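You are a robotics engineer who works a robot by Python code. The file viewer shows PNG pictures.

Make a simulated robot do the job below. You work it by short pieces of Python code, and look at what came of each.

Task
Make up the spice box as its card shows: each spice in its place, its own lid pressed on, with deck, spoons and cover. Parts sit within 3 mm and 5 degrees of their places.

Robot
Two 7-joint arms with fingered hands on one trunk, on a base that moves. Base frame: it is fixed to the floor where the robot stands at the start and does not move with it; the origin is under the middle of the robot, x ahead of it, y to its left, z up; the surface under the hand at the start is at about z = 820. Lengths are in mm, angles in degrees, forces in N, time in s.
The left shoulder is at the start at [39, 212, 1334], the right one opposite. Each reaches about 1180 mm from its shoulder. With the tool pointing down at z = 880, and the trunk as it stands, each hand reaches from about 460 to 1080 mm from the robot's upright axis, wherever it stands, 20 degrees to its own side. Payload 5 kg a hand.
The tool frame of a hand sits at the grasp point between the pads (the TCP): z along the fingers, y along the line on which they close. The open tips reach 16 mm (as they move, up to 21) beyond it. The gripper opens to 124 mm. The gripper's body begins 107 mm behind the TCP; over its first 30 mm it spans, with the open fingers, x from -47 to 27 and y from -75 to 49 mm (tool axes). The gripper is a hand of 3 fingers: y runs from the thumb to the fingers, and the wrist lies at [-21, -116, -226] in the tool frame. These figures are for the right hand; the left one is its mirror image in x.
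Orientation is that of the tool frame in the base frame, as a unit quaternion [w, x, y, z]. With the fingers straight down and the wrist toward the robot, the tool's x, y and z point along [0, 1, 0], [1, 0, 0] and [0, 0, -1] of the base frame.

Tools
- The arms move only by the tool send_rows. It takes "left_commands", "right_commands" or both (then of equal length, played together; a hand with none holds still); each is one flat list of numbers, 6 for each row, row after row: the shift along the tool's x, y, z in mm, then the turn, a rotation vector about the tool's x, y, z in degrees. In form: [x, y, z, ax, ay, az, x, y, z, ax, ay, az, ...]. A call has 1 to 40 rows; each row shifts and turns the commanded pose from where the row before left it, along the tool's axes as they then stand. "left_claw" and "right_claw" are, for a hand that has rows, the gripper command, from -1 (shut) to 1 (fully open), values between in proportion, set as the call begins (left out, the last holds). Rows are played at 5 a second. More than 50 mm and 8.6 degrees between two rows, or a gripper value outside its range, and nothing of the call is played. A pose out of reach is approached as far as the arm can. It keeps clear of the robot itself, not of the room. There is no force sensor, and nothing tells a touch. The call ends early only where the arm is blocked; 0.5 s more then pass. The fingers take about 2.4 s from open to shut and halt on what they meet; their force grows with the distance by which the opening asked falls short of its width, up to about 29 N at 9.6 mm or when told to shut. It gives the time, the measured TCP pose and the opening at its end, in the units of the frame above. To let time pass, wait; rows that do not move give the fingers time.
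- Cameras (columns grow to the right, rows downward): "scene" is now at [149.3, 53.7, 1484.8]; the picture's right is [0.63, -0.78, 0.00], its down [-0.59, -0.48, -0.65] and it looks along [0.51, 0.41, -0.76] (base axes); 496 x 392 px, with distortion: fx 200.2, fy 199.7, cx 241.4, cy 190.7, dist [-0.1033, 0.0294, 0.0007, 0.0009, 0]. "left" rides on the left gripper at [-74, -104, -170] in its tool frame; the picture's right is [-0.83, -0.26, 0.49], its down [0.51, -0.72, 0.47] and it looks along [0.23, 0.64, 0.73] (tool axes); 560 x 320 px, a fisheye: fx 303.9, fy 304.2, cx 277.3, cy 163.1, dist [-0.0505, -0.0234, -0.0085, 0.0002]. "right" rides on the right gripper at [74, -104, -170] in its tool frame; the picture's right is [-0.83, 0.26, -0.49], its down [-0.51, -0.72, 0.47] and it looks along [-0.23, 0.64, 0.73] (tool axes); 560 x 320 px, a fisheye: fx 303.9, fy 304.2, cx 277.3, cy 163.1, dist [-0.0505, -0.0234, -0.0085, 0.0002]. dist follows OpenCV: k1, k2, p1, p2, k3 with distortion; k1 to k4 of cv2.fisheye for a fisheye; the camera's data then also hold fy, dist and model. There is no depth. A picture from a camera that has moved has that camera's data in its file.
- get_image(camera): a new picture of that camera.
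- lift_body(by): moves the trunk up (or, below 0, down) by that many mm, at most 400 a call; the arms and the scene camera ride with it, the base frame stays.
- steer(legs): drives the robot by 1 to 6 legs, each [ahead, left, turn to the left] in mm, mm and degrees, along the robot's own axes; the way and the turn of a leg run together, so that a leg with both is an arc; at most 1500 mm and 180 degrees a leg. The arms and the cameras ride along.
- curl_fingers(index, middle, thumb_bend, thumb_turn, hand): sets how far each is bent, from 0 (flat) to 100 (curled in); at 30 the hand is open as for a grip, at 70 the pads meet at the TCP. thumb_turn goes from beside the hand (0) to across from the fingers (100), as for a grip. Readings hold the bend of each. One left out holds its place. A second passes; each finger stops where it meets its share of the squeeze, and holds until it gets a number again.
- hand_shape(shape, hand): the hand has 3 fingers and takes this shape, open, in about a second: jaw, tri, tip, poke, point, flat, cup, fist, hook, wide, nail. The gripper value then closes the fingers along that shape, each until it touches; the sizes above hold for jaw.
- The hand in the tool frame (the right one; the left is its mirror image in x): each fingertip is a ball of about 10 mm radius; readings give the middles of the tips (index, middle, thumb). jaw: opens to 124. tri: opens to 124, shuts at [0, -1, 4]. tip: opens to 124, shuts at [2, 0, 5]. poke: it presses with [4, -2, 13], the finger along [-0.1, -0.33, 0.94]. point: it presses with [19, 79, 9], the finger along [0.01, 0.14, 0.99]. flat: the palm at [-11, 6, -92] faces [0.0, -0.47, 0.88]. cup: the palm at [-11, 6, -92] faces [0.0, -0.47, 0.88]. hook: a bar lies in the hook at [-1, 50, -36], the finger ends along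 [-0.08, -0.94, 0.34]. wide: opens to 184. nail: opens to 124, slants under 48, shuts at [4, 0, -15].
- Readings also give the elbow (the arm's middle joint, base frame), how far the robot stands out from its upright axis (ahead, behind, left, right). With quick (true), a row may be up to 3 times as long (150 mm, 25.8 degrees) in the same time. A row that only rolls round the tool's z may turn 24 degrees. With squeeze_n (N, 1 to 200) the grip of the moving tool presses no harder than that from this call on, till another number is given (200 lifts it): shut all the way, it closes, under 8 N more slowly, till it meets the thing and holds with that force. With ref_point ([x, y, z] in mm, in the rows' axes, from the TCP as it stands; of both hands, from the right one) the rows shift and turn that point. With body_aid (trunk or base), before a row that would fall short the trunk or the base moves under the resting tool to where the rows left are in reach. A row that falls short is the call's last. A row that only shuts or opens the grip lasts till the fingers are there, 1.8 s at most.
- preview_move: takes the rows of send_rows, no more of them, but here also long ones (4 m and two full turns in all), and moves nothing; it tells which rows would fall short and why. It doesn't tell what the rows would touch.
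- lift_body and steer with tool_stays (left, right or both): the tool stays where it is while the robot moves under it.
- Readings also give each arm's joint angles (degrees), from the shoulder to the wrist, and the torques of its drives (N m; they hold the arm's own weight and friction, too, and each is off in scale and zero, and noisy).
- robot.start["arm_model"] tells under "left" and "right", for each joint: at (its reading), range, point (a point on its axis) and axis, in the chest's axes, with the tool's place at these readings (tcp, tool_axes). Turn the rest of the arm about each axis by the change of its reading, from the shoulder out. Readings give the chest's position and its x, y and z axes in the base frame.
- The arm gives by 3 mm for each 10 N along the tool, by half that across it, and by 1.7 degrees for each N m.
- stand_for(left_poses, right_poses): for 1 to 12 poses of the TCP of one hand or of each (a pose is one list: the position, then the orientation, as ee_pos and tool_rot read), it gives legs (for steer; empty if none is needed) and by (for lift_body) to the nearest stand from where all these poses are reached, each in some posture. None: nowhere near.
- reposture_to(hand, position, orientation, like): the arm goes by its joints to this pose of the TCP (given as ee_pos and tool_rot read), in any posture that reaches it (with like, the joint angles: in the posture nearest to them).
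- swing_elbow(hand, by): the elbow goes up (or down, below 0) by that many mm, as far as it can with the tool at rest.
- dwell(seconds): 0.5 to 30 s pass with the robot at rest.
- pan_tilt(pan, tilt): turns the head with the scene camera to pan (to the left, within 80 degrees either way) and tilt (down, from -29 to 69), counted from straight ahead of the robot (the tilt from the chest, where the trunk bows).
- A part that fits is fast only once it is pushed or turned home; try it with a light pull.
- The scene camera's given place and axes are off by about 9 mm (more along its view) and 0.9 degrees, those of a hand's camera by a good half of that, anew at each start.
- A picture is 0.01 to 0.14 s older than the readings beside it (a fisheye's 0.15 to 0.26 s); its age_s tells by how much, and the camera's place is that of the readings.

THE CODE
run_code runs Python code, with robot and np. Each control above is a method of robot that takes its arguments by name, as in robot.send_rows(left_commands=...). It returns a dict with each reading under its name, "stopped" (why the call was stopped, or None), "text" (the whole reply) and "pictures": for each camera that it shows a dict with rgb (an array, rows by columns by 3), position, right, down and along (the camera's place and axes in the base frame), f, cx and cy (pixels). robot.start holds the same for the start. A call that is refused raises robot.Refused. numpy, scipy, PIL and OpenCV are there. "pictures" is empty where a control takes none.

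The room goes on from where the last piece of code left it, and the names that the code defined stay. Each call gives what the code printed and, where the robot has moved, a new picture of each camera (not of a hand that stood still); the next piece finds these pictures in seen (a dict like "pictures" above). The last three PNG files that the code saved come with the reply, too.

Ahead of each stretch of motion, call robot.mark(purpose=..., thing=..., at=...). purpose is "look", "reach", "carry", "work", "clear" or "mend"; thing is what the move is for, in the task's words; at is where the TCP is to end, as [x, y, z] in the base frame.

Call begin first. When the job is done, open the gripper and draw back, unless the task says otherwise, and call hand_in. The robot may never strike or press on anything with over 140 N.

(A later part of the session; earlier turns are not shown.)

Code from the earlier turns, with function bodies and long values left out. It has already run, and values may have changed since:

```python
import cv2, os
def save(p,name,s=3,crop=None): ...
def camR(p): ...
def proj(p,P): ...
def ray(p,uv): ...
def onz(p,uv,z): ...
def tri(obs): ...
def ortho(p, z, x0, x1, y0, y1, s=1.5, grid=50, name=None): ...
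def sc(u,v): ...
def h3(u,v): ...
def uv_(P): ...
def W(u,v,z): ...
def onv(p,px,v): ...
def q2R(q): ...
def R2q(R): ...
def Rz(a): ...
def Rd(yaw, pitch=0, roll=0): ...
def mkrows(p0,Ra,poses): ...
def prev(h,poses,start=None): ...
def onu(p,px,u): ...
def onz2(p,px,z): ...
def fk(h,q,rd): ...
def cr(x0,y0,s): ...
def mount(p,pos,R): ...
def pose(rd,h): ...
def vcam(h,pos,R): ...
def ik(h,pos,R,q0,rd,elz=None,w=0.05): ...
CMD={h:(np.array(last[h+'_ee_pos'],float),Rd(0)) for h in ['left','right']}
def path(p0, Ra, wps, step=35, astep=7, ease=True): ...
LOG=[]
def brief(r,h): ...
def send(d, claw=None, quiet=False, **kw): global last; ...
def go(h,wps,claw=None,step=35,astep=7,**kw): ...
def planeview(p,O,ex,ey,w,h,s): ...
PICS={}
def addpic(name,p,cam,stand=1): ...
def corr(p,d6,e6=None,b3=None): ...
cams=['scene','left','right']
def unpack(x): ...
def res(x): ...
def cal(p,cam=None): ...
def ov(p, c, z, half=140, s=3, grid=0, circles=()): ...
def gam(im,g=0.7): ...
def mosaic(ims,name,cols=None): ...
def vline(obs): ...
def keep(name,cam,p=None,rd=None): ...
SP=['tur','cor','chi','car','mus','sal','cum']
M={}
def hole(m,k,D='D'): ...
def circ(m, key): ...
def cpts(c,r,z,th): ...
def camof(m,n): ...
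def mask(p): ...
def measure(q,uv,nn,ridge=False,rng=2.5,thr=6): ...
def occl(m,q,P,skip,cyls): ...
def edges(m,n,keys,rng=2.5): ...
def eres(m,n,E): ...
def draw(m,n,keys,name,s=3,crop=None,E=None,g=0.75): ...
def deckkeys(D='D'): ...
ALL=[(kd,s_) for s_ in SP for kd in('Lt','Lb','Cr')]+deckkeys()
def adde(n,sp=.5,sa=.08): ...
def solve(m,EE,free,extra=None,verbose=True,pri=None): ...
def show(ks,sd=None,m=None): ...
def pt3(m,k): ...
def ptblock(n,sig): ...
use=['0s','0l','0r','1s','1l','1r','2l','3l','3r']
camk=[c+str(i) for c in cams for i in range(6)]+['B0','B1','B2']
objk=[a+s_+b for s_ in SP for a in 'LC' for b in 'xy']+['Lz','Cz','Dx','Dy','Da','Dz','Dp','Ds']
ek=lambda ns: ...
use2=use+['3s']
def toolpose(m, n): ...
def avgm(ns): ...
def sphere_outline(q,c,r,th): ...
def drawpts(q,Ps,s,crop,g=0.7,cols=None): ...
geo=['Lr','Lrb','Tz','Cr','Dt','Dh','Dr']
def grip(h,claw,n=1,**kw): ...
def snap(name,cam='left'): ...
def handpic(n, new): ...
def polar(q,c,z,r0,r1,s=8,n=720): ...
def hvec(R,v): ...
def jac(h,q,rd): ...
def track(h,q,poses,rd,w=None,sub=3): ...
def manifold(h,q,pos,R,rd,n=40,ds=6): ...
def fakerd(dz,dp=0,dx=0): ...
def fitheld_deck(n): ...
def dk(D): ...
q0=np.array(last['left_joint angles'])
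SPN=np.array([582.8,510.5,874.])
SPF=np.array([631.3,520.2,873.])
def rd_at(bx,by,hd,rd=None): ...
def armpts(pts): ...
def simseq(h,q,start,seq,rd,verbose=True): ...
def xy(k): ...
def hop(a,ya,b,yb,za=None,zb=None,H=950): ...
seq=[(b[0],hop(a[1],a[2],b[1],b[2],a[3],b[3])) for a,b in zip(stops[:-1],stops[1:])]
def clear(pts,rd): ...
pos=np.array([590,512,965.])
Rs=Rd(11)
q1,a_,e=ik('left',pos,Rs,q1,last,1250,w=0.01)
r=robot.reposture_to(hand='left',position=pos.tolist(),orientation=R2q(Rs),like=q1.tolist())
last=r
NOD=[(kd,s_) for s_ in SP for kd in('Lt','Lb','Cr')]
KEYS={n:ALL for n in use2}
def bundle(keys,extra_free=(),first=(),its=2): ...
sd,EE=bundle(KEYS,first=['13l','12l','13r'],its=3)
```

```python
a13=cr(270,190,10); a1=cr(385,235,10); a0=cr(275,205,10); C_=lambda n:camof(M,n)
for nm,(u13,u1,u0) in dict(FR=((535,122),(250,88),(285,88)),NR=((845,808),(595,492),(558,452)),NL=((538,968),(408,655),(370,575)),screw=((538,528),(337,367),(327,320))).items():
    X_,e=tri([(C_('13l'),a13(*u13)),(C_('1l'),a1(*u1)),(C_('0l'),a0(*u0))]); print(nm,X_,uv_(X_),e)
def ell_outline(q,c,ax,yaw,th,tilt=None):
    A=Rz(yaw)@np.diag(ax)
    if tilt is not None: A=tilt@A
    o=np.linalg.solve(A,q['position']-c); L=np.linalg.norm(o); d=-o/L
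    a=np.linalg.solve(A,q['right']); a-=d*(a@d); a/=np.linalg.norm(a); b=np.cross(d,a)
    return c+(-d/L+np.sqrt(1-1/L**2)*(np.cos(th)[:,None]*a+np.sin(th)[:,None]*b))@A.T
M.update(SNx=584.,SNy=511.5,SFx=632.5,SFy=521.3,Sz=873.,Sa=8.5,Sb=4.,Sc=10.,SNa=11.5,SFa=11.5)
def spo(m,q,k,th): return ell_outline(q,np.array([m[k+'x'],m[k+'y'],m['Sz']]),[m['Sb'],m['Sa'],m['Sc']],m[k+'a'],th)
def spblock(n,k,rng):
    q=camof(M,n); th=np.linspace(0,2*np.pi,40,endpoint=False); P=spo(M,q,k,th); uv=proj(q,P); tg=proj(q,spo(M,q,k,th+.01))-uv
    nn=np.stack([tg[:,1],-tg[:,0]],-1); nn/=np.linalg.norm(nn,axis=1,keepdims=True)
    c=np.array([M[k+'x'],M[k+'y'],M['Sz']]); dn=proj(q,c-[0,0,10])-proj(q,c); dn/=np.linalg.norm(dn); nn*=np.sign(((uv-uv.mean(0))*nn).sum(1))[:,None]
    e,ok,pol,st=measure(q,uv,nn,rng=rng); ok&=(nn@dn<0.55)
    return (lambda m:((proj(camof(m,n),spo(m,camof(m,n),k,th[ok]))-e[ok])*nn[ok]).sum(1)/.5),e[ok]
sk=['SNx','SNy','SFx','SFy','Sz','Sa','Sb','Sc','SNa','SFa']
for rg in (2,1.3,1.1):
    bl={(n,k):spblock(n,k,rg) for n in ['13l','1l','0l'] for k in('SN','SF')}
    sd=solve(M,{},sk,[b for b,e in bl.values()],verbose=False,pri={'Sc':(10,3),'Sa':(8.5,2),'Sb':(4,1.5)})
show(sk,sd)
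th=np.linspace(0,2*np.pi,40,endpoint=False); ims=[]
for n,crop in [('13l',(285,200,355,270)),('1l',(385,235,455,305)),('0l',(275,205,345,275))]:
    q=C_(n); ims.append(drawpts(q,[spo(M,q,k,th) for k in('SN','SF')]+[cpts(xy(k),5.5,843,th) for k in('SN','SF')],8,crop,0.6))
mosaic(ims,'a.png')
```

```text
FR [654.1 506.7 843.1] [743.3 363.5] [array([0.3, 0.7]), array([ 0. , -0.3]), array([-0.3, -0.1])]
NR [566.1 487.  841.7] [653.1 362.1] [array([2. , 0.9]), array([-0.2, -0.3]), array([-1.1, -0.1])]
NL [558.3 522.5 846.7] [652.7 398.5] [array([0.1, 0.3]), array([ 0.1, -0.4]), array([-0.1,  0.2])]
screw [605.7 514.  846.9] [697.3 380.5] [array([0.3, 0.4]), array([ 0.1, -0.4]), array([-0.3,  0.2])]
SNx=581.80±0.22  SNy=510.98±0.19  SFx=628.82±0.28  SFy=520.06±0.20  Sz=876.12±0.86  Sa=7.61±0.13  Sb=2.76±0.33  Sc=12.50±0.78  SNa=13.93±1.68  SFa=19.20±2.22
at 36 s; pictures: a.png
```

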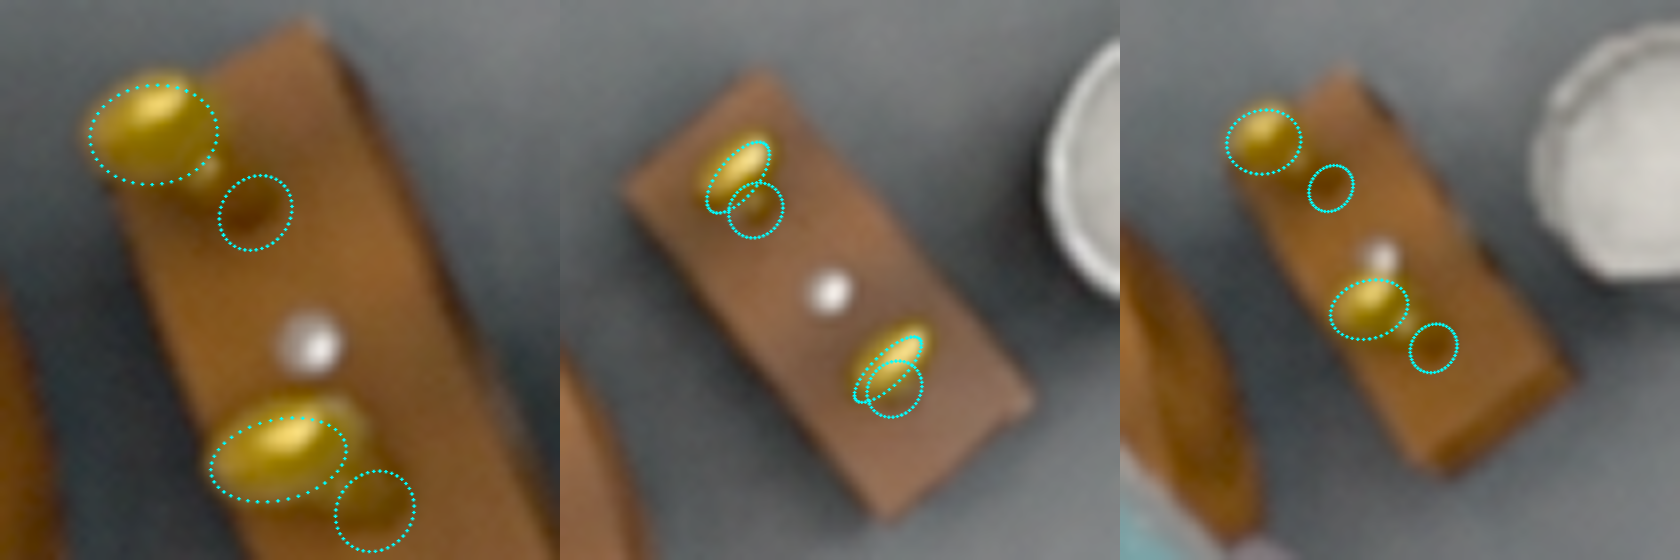

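```python
robot.mark(purpose="reach",thing="spoon",at=[582,511,880])
r=robot.hand_shape(shape='tip',hand='left'); last=r; print(r['left_fingertips'],r['left_bend'],r['left_gripper_width'])
Rs=Rd(12)
r=go('left',[(np.array([582,512.5,915.]),Rs,5.5)],claw=-0.6)
snap('14l')
save(gam(PICS['14l']['rgb']),'a.png',7,(190,130,390,310))
```

```text
[[0.7, 70.8, 3.0], [12.9, -4.0, -54.6], [-0.5, -71.7, 2.2]] [31.0, 92.0, 30.0, 98.0] 116.3
left t 39.6 stop None pos [580.5 511.5 914.9] err [-1.5 -1.  -0.1] rot [-0.   0.2  0.1] w 26.1 elbow uvz [ 302.  759. 1202.]
   q [-9.8, 70.1, -9.2, 136.1, 22.5, -67.3, 66.4] tips [[-3.2, 20.6, 4.7], [12.4, -3.6, -57.0], [-0.1, -22.9, 1.7]] bend [62.0, 93.0, 61.0, 100.0] base [146.1, 143.7, -0.1] chest [139.3, 142.7, 1374.5]
at 40 s; pictures: scene, left, a.png
```

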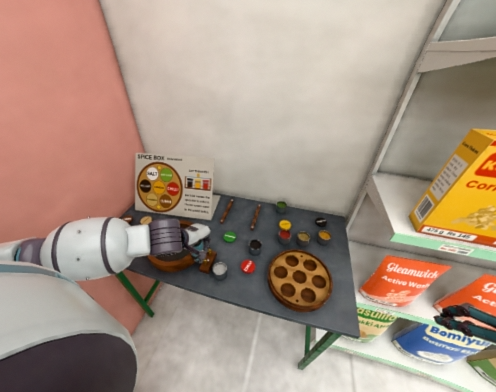

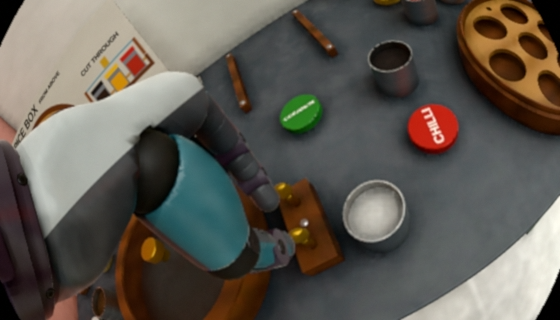

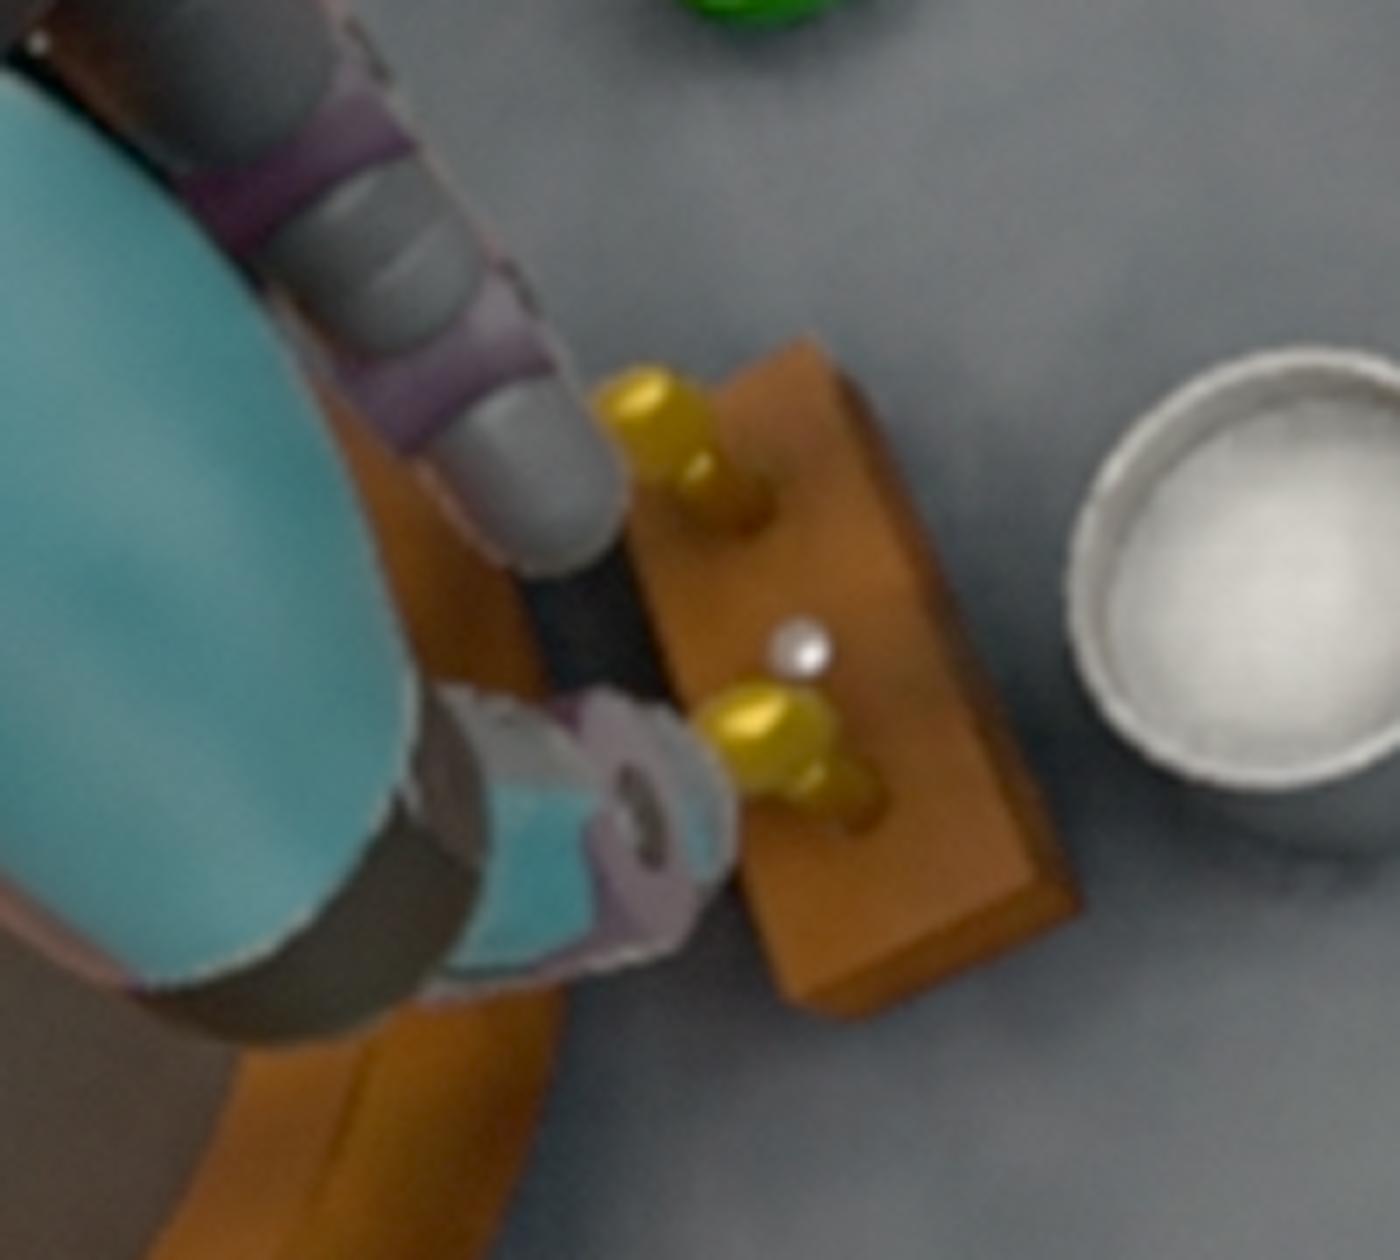

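```python
POLY_TIP=[(0,0),(330,0),(170,70),(200,70),(245,128),(282,195),(279,211),(268,215),(270,226),(280,226),(297,240),(295,262),(285,270),(255,276),(240,282),(200,275),(130,215),(60,320),(0,320)]
PICS['14l']['poly']=POLY_TIP; adde('14l',.8,.12); KEYS['14l']=[('Cr','sal'),('Cr','mus'),('Lt','chi'),('Lb','chi'),('Lt','car'),('Lb','car')]+dk('E')
sd,EE=bundle(KEYS,first=['14l'],its=2); show(ek(['14l','13l']),sd); show(camk[6:12],sd)
def yel(p):
    q=dict(p); im=p['rgb'].astype(np.float32); y=(im[...,1]-im[...,2]-0.7*(im[...,0]-im[...,1]))/(im[...,1]+25)*200
    q['rgb']=np.repeat(np.clip(y+40,0,255)[...,None],3,-1).astype(np.uint8); return q
def spblock(n,k,rng):
    q=yel(camof(M,n)); th=np.linspace(0,2*np.pi,40,endpoint=False); P=spo(M,q,k,th); uv=proj(q,P); tg=proj(q,spo(M,q,k,th+.01))-uv
    nn=np.stack([tg[:,1],-tg[:,0]],-1); nn/=np.linalg.norm(nn,axis=1,keepdims=True)
    c=np.array([M[k+'x'],M[k+'y'],M['Sz']]); dn=proj(q,c-[0,0,10])-proj(q,c); dn/=np.linalg.norm(dn); nn*=np.sign(((uv-uv.mean(0))*nn).sum(1))[:,None]
    e,ok,pol,st=measure(q,uv,nn,rng=rng); ok&=(nn@dn<0.6)&(pol<0); mk=mask(q); ok&=mk[e[:,1].round().astype(int),e[:,0].round().astype(int)]>0
    return (lambda m:((proj(camof(m,n),spo(m,camof(m,n),k,th[ok]))-e[ok])*nn[ok]).sum(1)/.5),e[ok]
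M.update(Sa=8.7,Sb=4.,Sc=12.)
for rg in (2.5,1.6,1.3):
    bl={(n,k):spblock(n,k,rg) for n in ['14l','13l','1l','0l'] for k in('SN','SF')}
    sd=solve(M,{},sk,[b for b,e in bl.values()],verbose=False,pri={'Sc':(11,3),'Sa':(8.5,2),'Sb':(4,1.5)})
show(sk,sd)
ims=[];ims2=[]
for n,crop in [('14l',(262,178,332,258)),('13l',(285,195,355,275)),('1l',(385,230,455,310))]:
    q=C_(n); Ps=[spo(M,q,k,th) for k in('SN','SF')]+[cpts(xy(k),4.6,844,th[::2]) for k in('SN','SF')]
    ims.append(drawpts(q,Ps,8,crop,0.6)); ims2.append(drawpts(yel(q),Ps,8,crop,1))
mosaic(ims+ims2,'a.png',3)
```

```text
{'0s': (216, 0.35), '0l': (290, 0.29), '0r': (224, 0.18), '1s': (267, 0.31), '1l': (525, 0.23), '1r': (353, 0.16), '2l': (262, 0.25), '3l': (527, 0.2), '3r': (166, 0.37), '3s': (269, 0.36), '4l': (369, 0.19), '6l': (81, 0.2), '13l': (359, 0.15), '13r': (272, 0.3), '12r': (262, 0.29), '11l': (232, 0.16), '12l': (227, 0.33), '14l': (278, 0.17)}
14le0=1.04±0.42  14le1=-0.72±0.45  14le2=0.32±0.46  14le3=-0.08±0.07  14le4=-0.08±0.08  14le5=0.01±0.06  13le0=-1.63±0.40  13le1=0.98±0.46  13le2=-0.32±0.46  13le3=0.06±0.07  13le4=0.07±0.07  13le5=0.06±0.05
left0=0.80±1.15  left1=3.48±1.40  left2=-7.24±1.70  left3=0.15±0.06  left4=0.21±0.07  left5=0.46±0.07
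SNx=582.48±0.17  SNy=510.12±0.15  SFx=628.93±0.21  SFy=519.14±0.16  Sz=877.06±0.52  Sa=8.75±0.09  Sb=6.33±0.20  Sc=7.11±0.85  SNa=11.07±2.86  SFa=9.28±3.08
at 40 s; pictures: a.png
```

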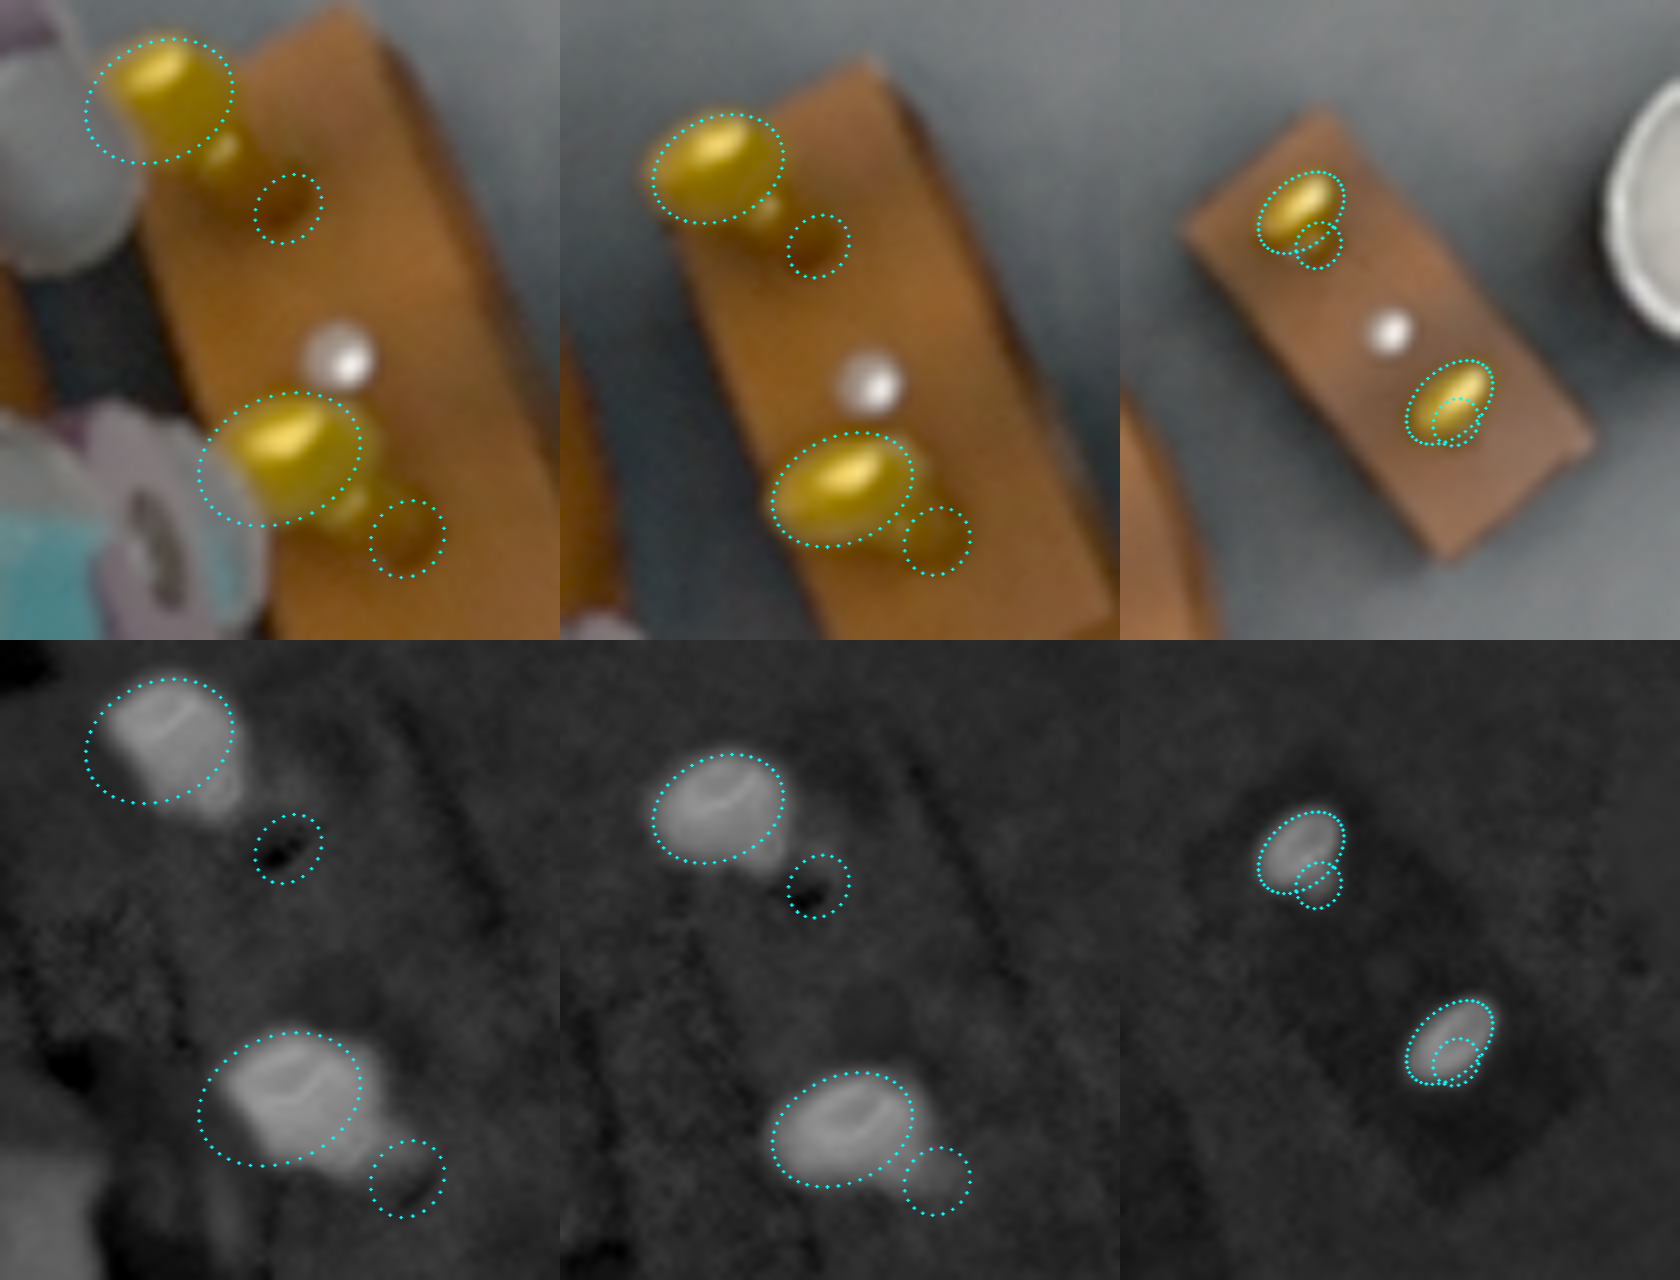

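```python
print('true-cmd',toolpose(M,'13l')[0]-[590,512,965],toolpose(M,'14l')[0]-CMD['left'][0])
off=toolpose(M,'14l')[0]-CMD['left'][0]
g=np.array([582.4,510.3,875.])-Rs@np.array([-1.8,-0.5,4])-off*[1,1,0]
print(g)
r=go('left',[(g+[0,0,16],Rs,10),(g,Rs,6)])
snap('15l')
r=grip('left',-1,squeeze_n=7.5)
snap('16l')
mosaic([cv2.resize(gam(PICS[n]['rgb'][180:270,255:345]),None,fx=9,fy=9,interpolation=cv2.INTER_CUBIC) for n in ['15l','16l']],'a.png')
```

```text
true-cmd [ 0.6 -0.5  0.4] [ 1.1 -0.6  1.8]
[581.4 512.7 879. ]
left t 41.2 stop None pos [581.4 512.  878.6] err [-0.  -0.7 -0.4] rot [-0.   0.2  0.1] w 23.7 elbow uvz [ 286.  748. 1171.]
   q [-9.6, 66.5, -12.3, 133.1, 18.6, -65.3, 65.1] tips [[-2.0, 20.8, 4.7], [12.4, -3.6, -57.0], [0.0, -22.5, 3.9]] bend [61.0, 93.0, 63.0, 100.0] base [146.1, 143.7, -0.1] chest [139.3, 142.7, 1374.5]
left t 42.9 stop None pos [581.3 511.8 879. ] err [-0.1 -0.9  0. ] rot [-0.1  0.1  0.1] w 3.9 elbow uvz [ 286.  748. 1171.]
   q [-9.6, 66.5, -12.2, 133.1, 18.6, -65.3, 65.1] tips [[-3.2, 12.8, 5.4], [13.2, -4.5, -63.8], [0.0, -11.5, 4.2]] bend [67.0, 97.0, 70.0, 100.0] base [146.1, 143.7, -0.1] chest [139.2, 142.6, 1374.5]
at 43 s; pictures: scene, left, a.png
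```

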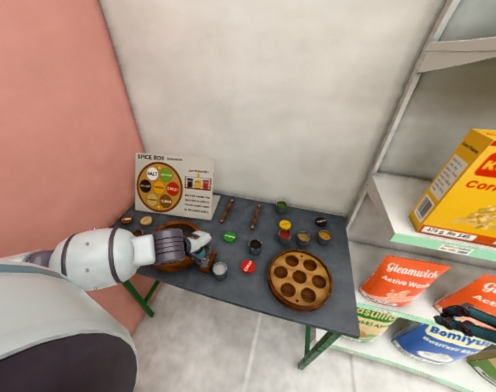

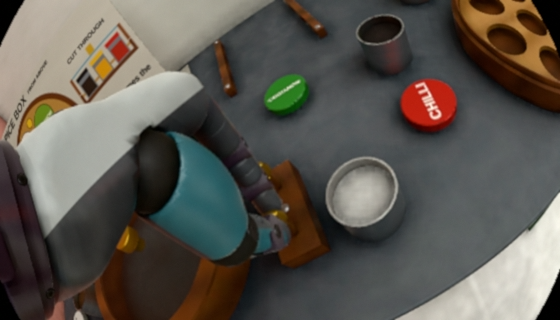

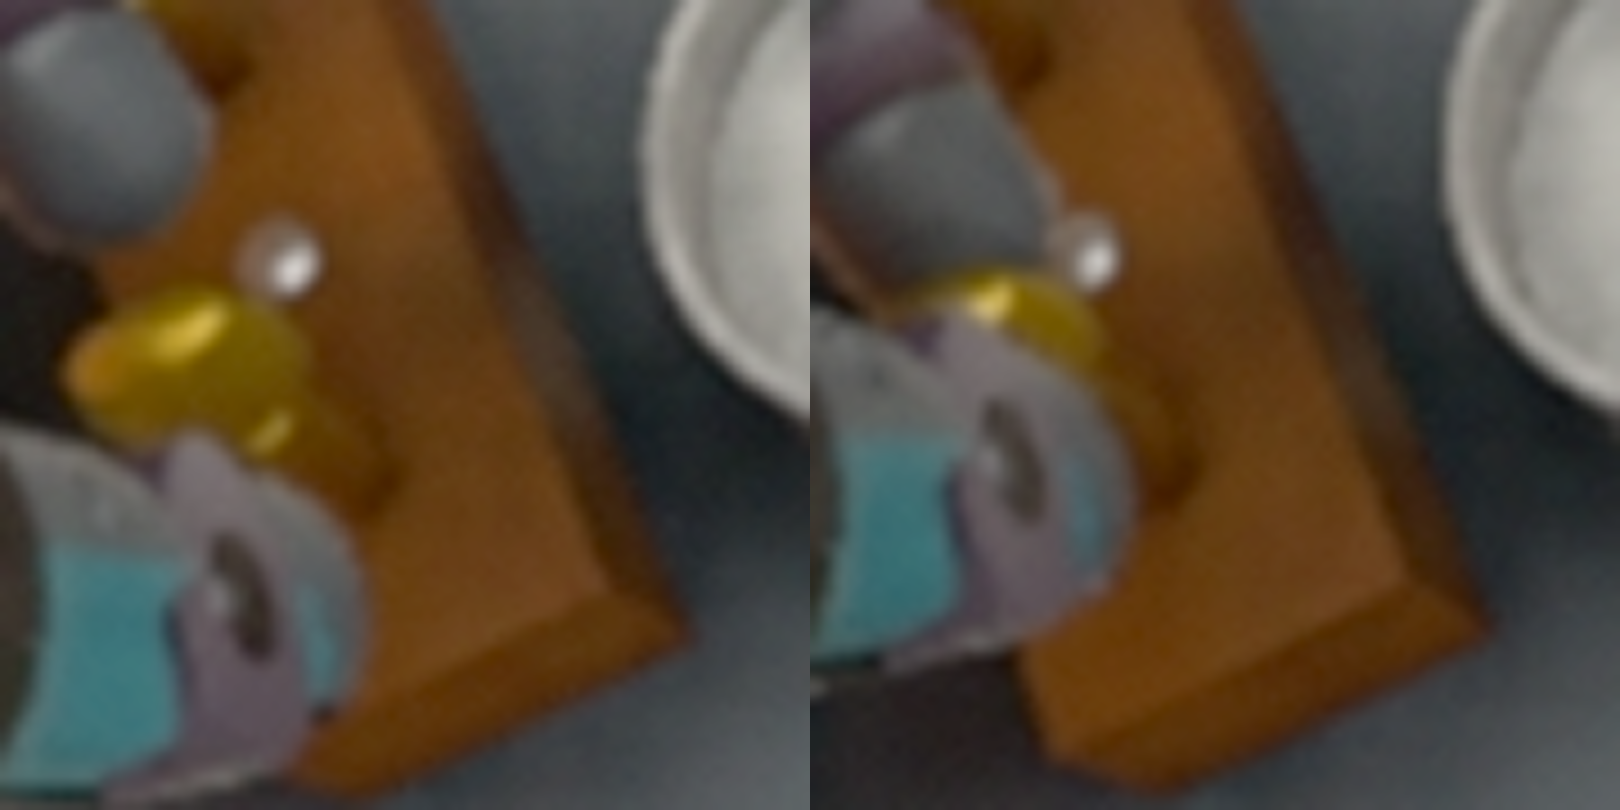

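```python
tgt=hole(M,'sN','E')
robot.mark(purpose="carry",thing="spoon",at=[float(tgt[0]),float(tgt[1]),887])
r=go('left',[(g+[0,0,24],Rs,6),(g+[0,0,40],Rs,8)])
snap('17l');snap('17s','scene')
mosaic([cv2.resize(gam(PICS[n]['rgb'][185:275,255:345]),None,fx=9,fy=9,interpolation=cv2.INTER_CUBIC) for n in ['16l','17l']],'a.png')
```

```text
left t 44.6 stop None pos [580.3 512.  918.9] err [-1.1 -0.7 -0.1] rot [-0.1  0.1  0.1] w 1.7 elbow uvz [ 302.  759. 1205.]
   q [-10.1, 70.7, -9.1, 136.4, 22.6, -67.3, 67.0] tips [[-3.8, 10.6, 4.9], [12.7, -5.4, -61.6], [0.2, -9.5, 3.1]] bend [69.0, 96.0, 71.0, 100.0] base [146.1, 143.7, -0.1] chest [139.3, 143.3, 1375.0]
at 45 s; pictures: scene, left, a.png
```

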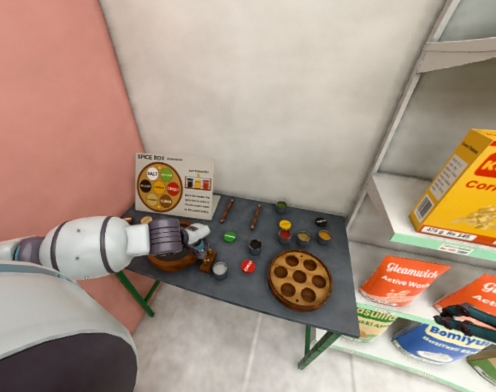

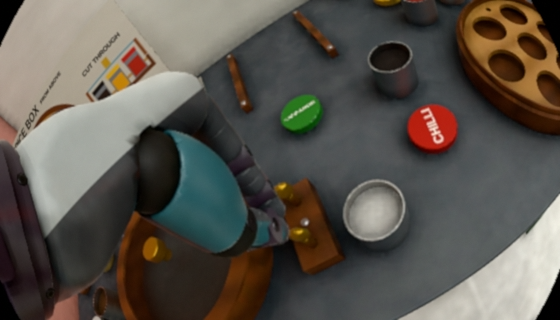

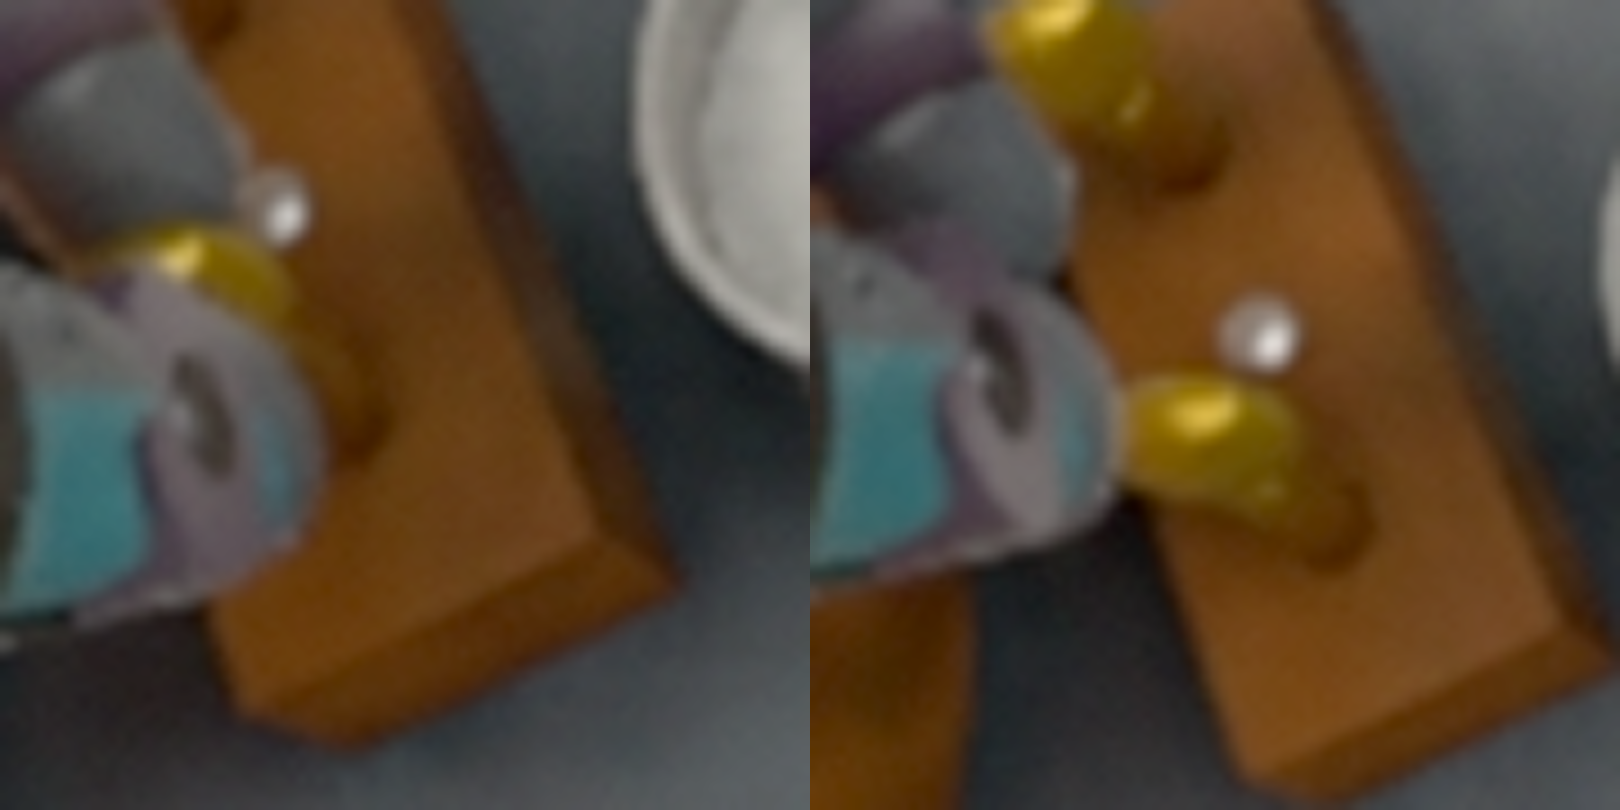

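```python
print([ (l['time_s'],l['left_joint torques']) for l in LOG[-3:]])
LOC=[('Cr','sal'),('Cr','mus'),('Lt','chi'),('Lb','chi'),('Lt','car'),('Lb','car')]+dk('E')
def locate(n,keys,poly=None,rg=3):
    if poly: PICS[n]['poly']=poly
    adde(n,.8,.12)
    for r_ in (rg,1.5):
        E=edges(M,n,keys,r_); sd=solve(M,{n:E},ek([n]),verbose=r_==1.5)
    return toolpose(M,n)
for n in ['15l','16l','17l']: print(n,locate(n,LOC,POLY_TIP)[0])
ims=[]
for n in ['14l','17l']:
    q=C_(n); Ps=[spo(M,q,k,th) for k in('SN','SF')]+[cpts(xy(k),4.6,844,th[::2]) for k in('SN','SF')]
    ims.append(drawpts(q,Ps,12,(268,178,332,258),0.6))
mosaic(ims,'a.png')
ims=[]
for n in ['15l','16l']:
    q=C_(n); t,R=toolpose(M,n); Ps=[spo(M,q,'SN',th)]+[cpts(xy('SN'),4.6,z,th[::2]) for z in(844,860)]+[sphere_outline(q,t+R@np.array(f),10,th) for f in PICS[n]['rd']['left_fingertips'][::2]]
    ims.append(drawpts(q,Ps,10,(245,180,320,265),0.6))
mosaic(ims,'b.png')
```

```text
[(41.2, [7.91, 17.37, 13.58, 8.03, -0.74, 1.13, 0.26]), (42.9, [8.53, 17.37, 13.07, 6.39, -0.71, 0.8, 0.19]), (44.6, [8.87, 16.73, 14.31, 5.67, -0.68, 0.77, 0.31])]
{'15l': (265, 0.21)}
15l [583.  512.  880.2]
{'16l': (272, 0.18)}
16l [582.6 511.8 878.9]
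{'17l': (290, 0.16)}
17l [581.5 511.7 919.6]
at 45 s; pictures: a.png, b.png
```

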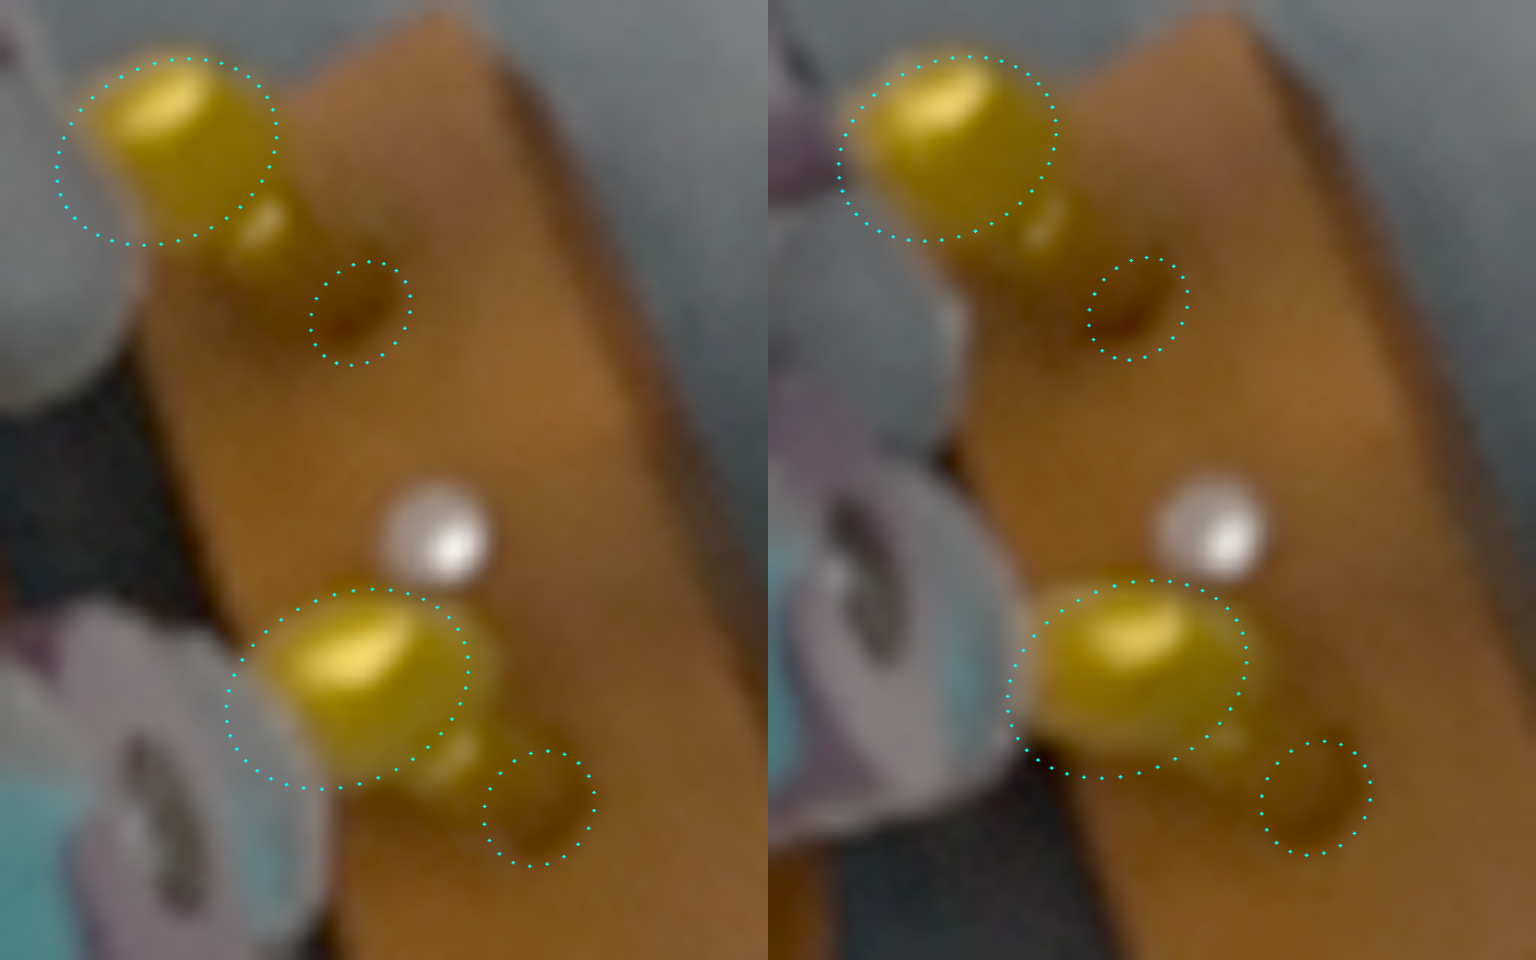

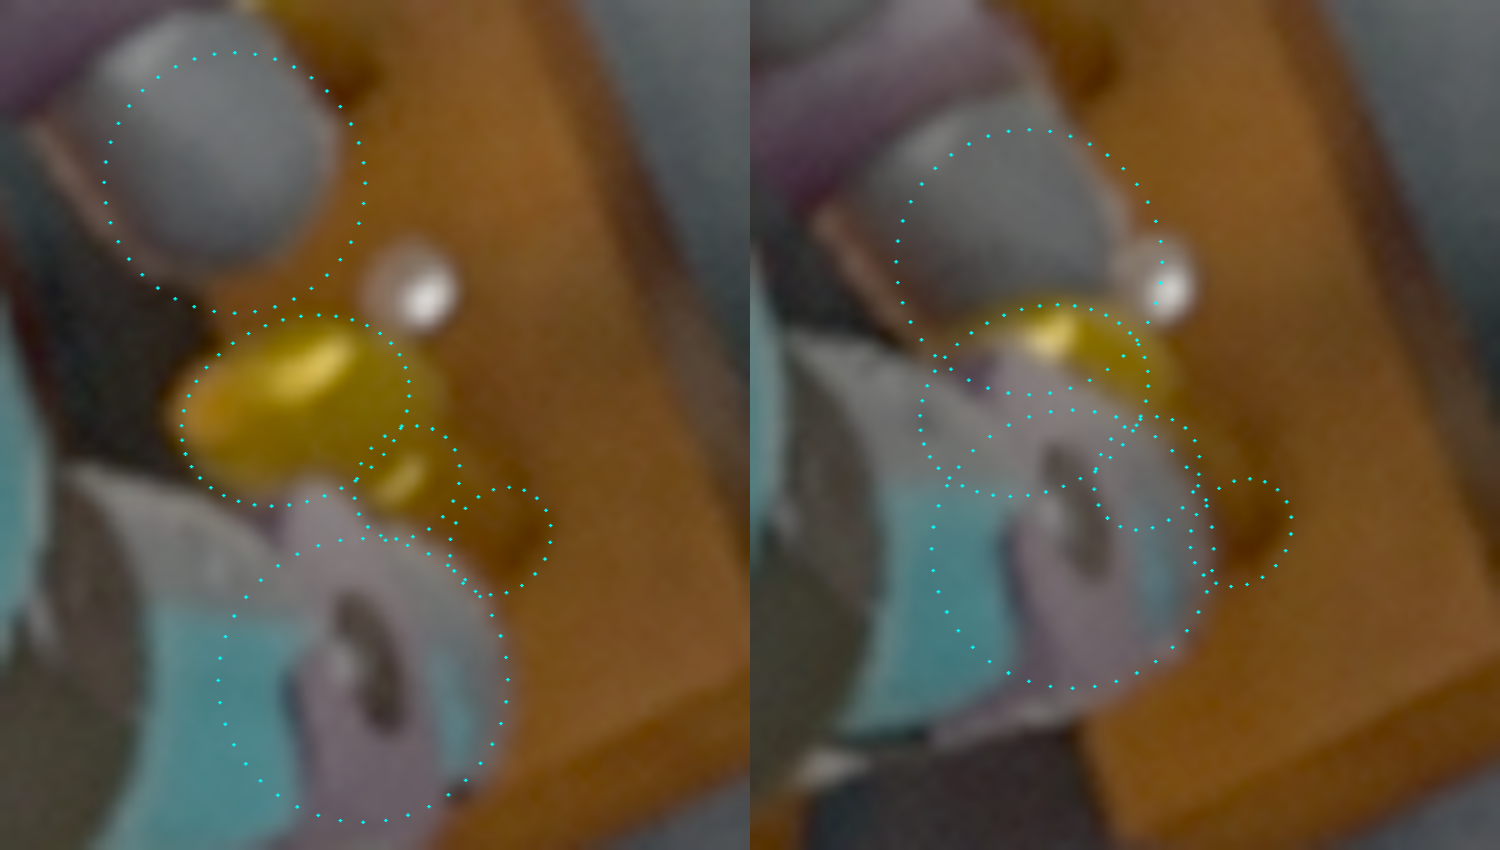

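```python
def yel(p):
    q=dict(p); im=p['rgb'].astype(np.float32); y=np.minimum(im[...,1]-0.45*im[...,0]-0.55*im[...,2],38)*4
    q['rgb']=np.repeat(np.clip(y+30,0,255)[...,None],3,-1).astype(np.uint8); return q
M.update(Sa=9.5,Sb=3.5,Sc=10.,Sz=875.,SMx=M['SNx'],SMy=M['SNy'],SMa=-8.)
obs=[('15l','SN'),('14l','SN'),('13l','SN'),('1l','SN'),('0l','SN'),('14l','SF'),('13l','SF'),('1l','SF'),('0l','SF'),('17l','SF'),('17l','SM')]
sk2=sk+['SMx','SMy','SMa']
for rg in (2.5,1.6,1.3):
    bl={o:spblock(*o,rg) for o in obs}
    sd=solve(M,{},sk2,[b for b,e in bl.values()],verbose=False,pri={'Sc':(11,3),'Sa':(9,2),'Sb':(3.5,1.5)})
show(sk2,sd)
ims=[];ims2=[]
for n,k,crop in [('17l','SM',(262,178,332,258)),('15l','SN',(255,178,325,258)),('1l','SN',(385,230,455,310))]:
    q=C_(n); Ps=[spo(M,q,kk,th) for kk in(k,'SF')]+[cpts(xy(kk),4.6,844,th[::2]) for kk in(k,'SF')]
    ims.append(drawpts(q,Ps,8,crop,0.6)); ims2.append(drawpts(yel(q),Ps,8,crop,1))
mosaic(ims+ims2,'a.png',3)
```

```text
SNx=583.30±0.17  SNy=510.14±0.17  SFx=630.22±0.21  SFy=519.84±0.17  Sz=873.82±0.48  Sa=8.38±0.09  Sb=3.57±0.19  Sc=10.18±0.45  SNa=15.22±1.45  SFa=13.16±1.62  SMx=584.63±0.24  SMy=508.87±0.25  SMa=-17.79±2.02
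at 45 s; pictures: a.png
```

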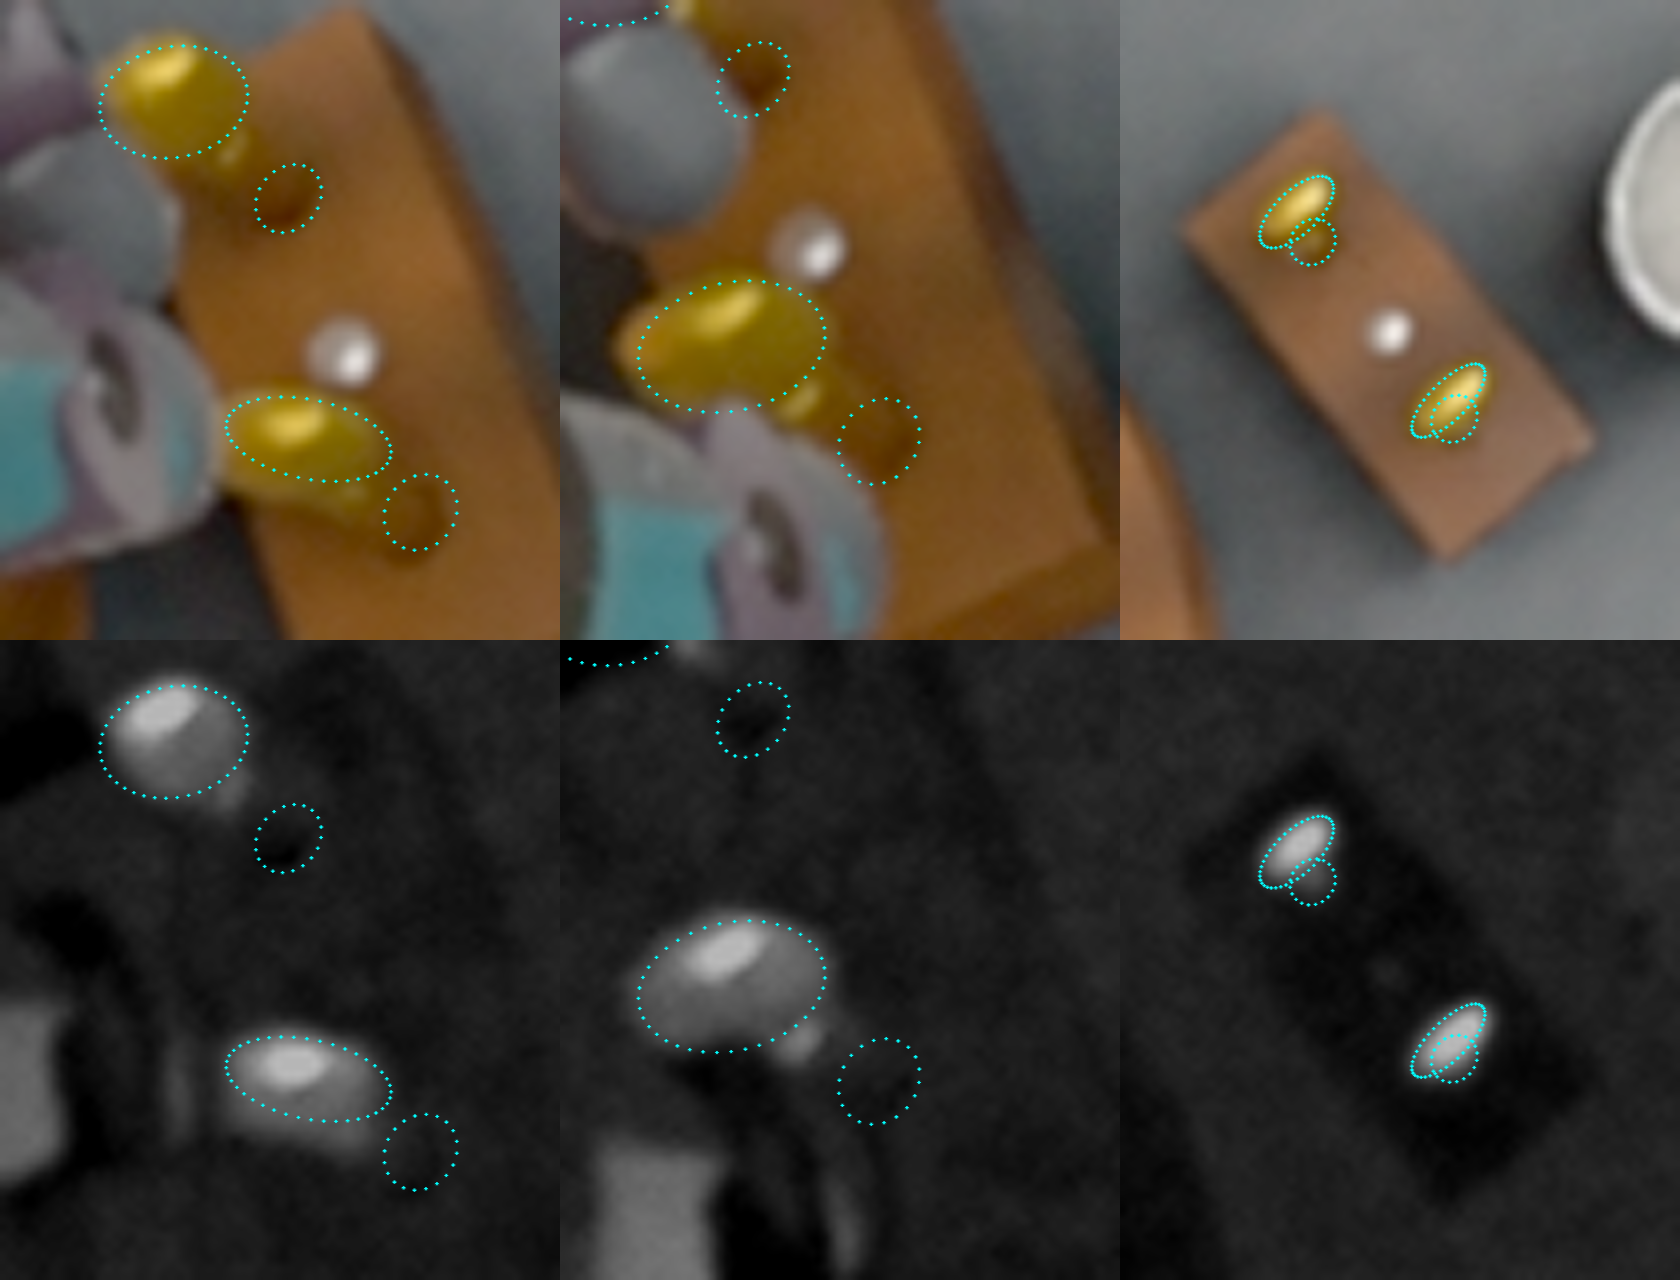

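```python
g=np.array([581.8,512.4,868.])
robot.mark(purpose="mend",thing="spoon",at=g.tolist())
r=go('left',[(g+[0,0,36],Rs,5),(g+[0,0,12],Rs,10),(g,Rs,6)],claw=-0.6)
snap('18l')
r=grip('left',-1,squeeze_n=15)
snap('19l')
mosaic([cv2.resize(gam(PICS[n]['rgb'][180:270,245:335]),None,fx=9,fy=9,interpolation=cv2.INTER_CUBIC) for n in ['18l','19l']],'a.png')
```

```text
left t 47.5 stop None pos [582.1 511.6 866.8] err [ 0.3 -0.8 -1.2] rot [-0.   0.2  0.1] w 23.7 elbow uvz [ 287.  744. 1169.]
   q [-9.5, 65.7, -13.4, 132.0, 17.5, -64.5, 64.9] tips [[-1.8, 21.6, 5.4], [13.5, -4.1, -56.8], [-0.4, -23.6, 4.3]] bend [61.0, 93.0, 62.0, 100.0] base [146.1, 143.7, -0.1] chest [139.2, 143.5, 1375.1]
left t 49.2 stop None pos [582.3 511.5 866.8] err [ 0.5 -0.9 -1.2] rot [-0.1  0.1  0.1] w 2.2 elbow uvz [ 285.  746. 1167.]
   q [-9.5, 65.7, -13.4, 132.0, 17.4, -64.5, 65.0] tips [[-3.6, 10.0, 6.3], [12.4, -5.6, -65.4], [-0.5, -12.0, 3.2]] bend [68.0, 97.0, 68.0, 100.0] base [146.1, 143.7, -0.1] chest [139.3, 143.3, 1375.1]
at 49 s; pictures: scene, left, a.png
```

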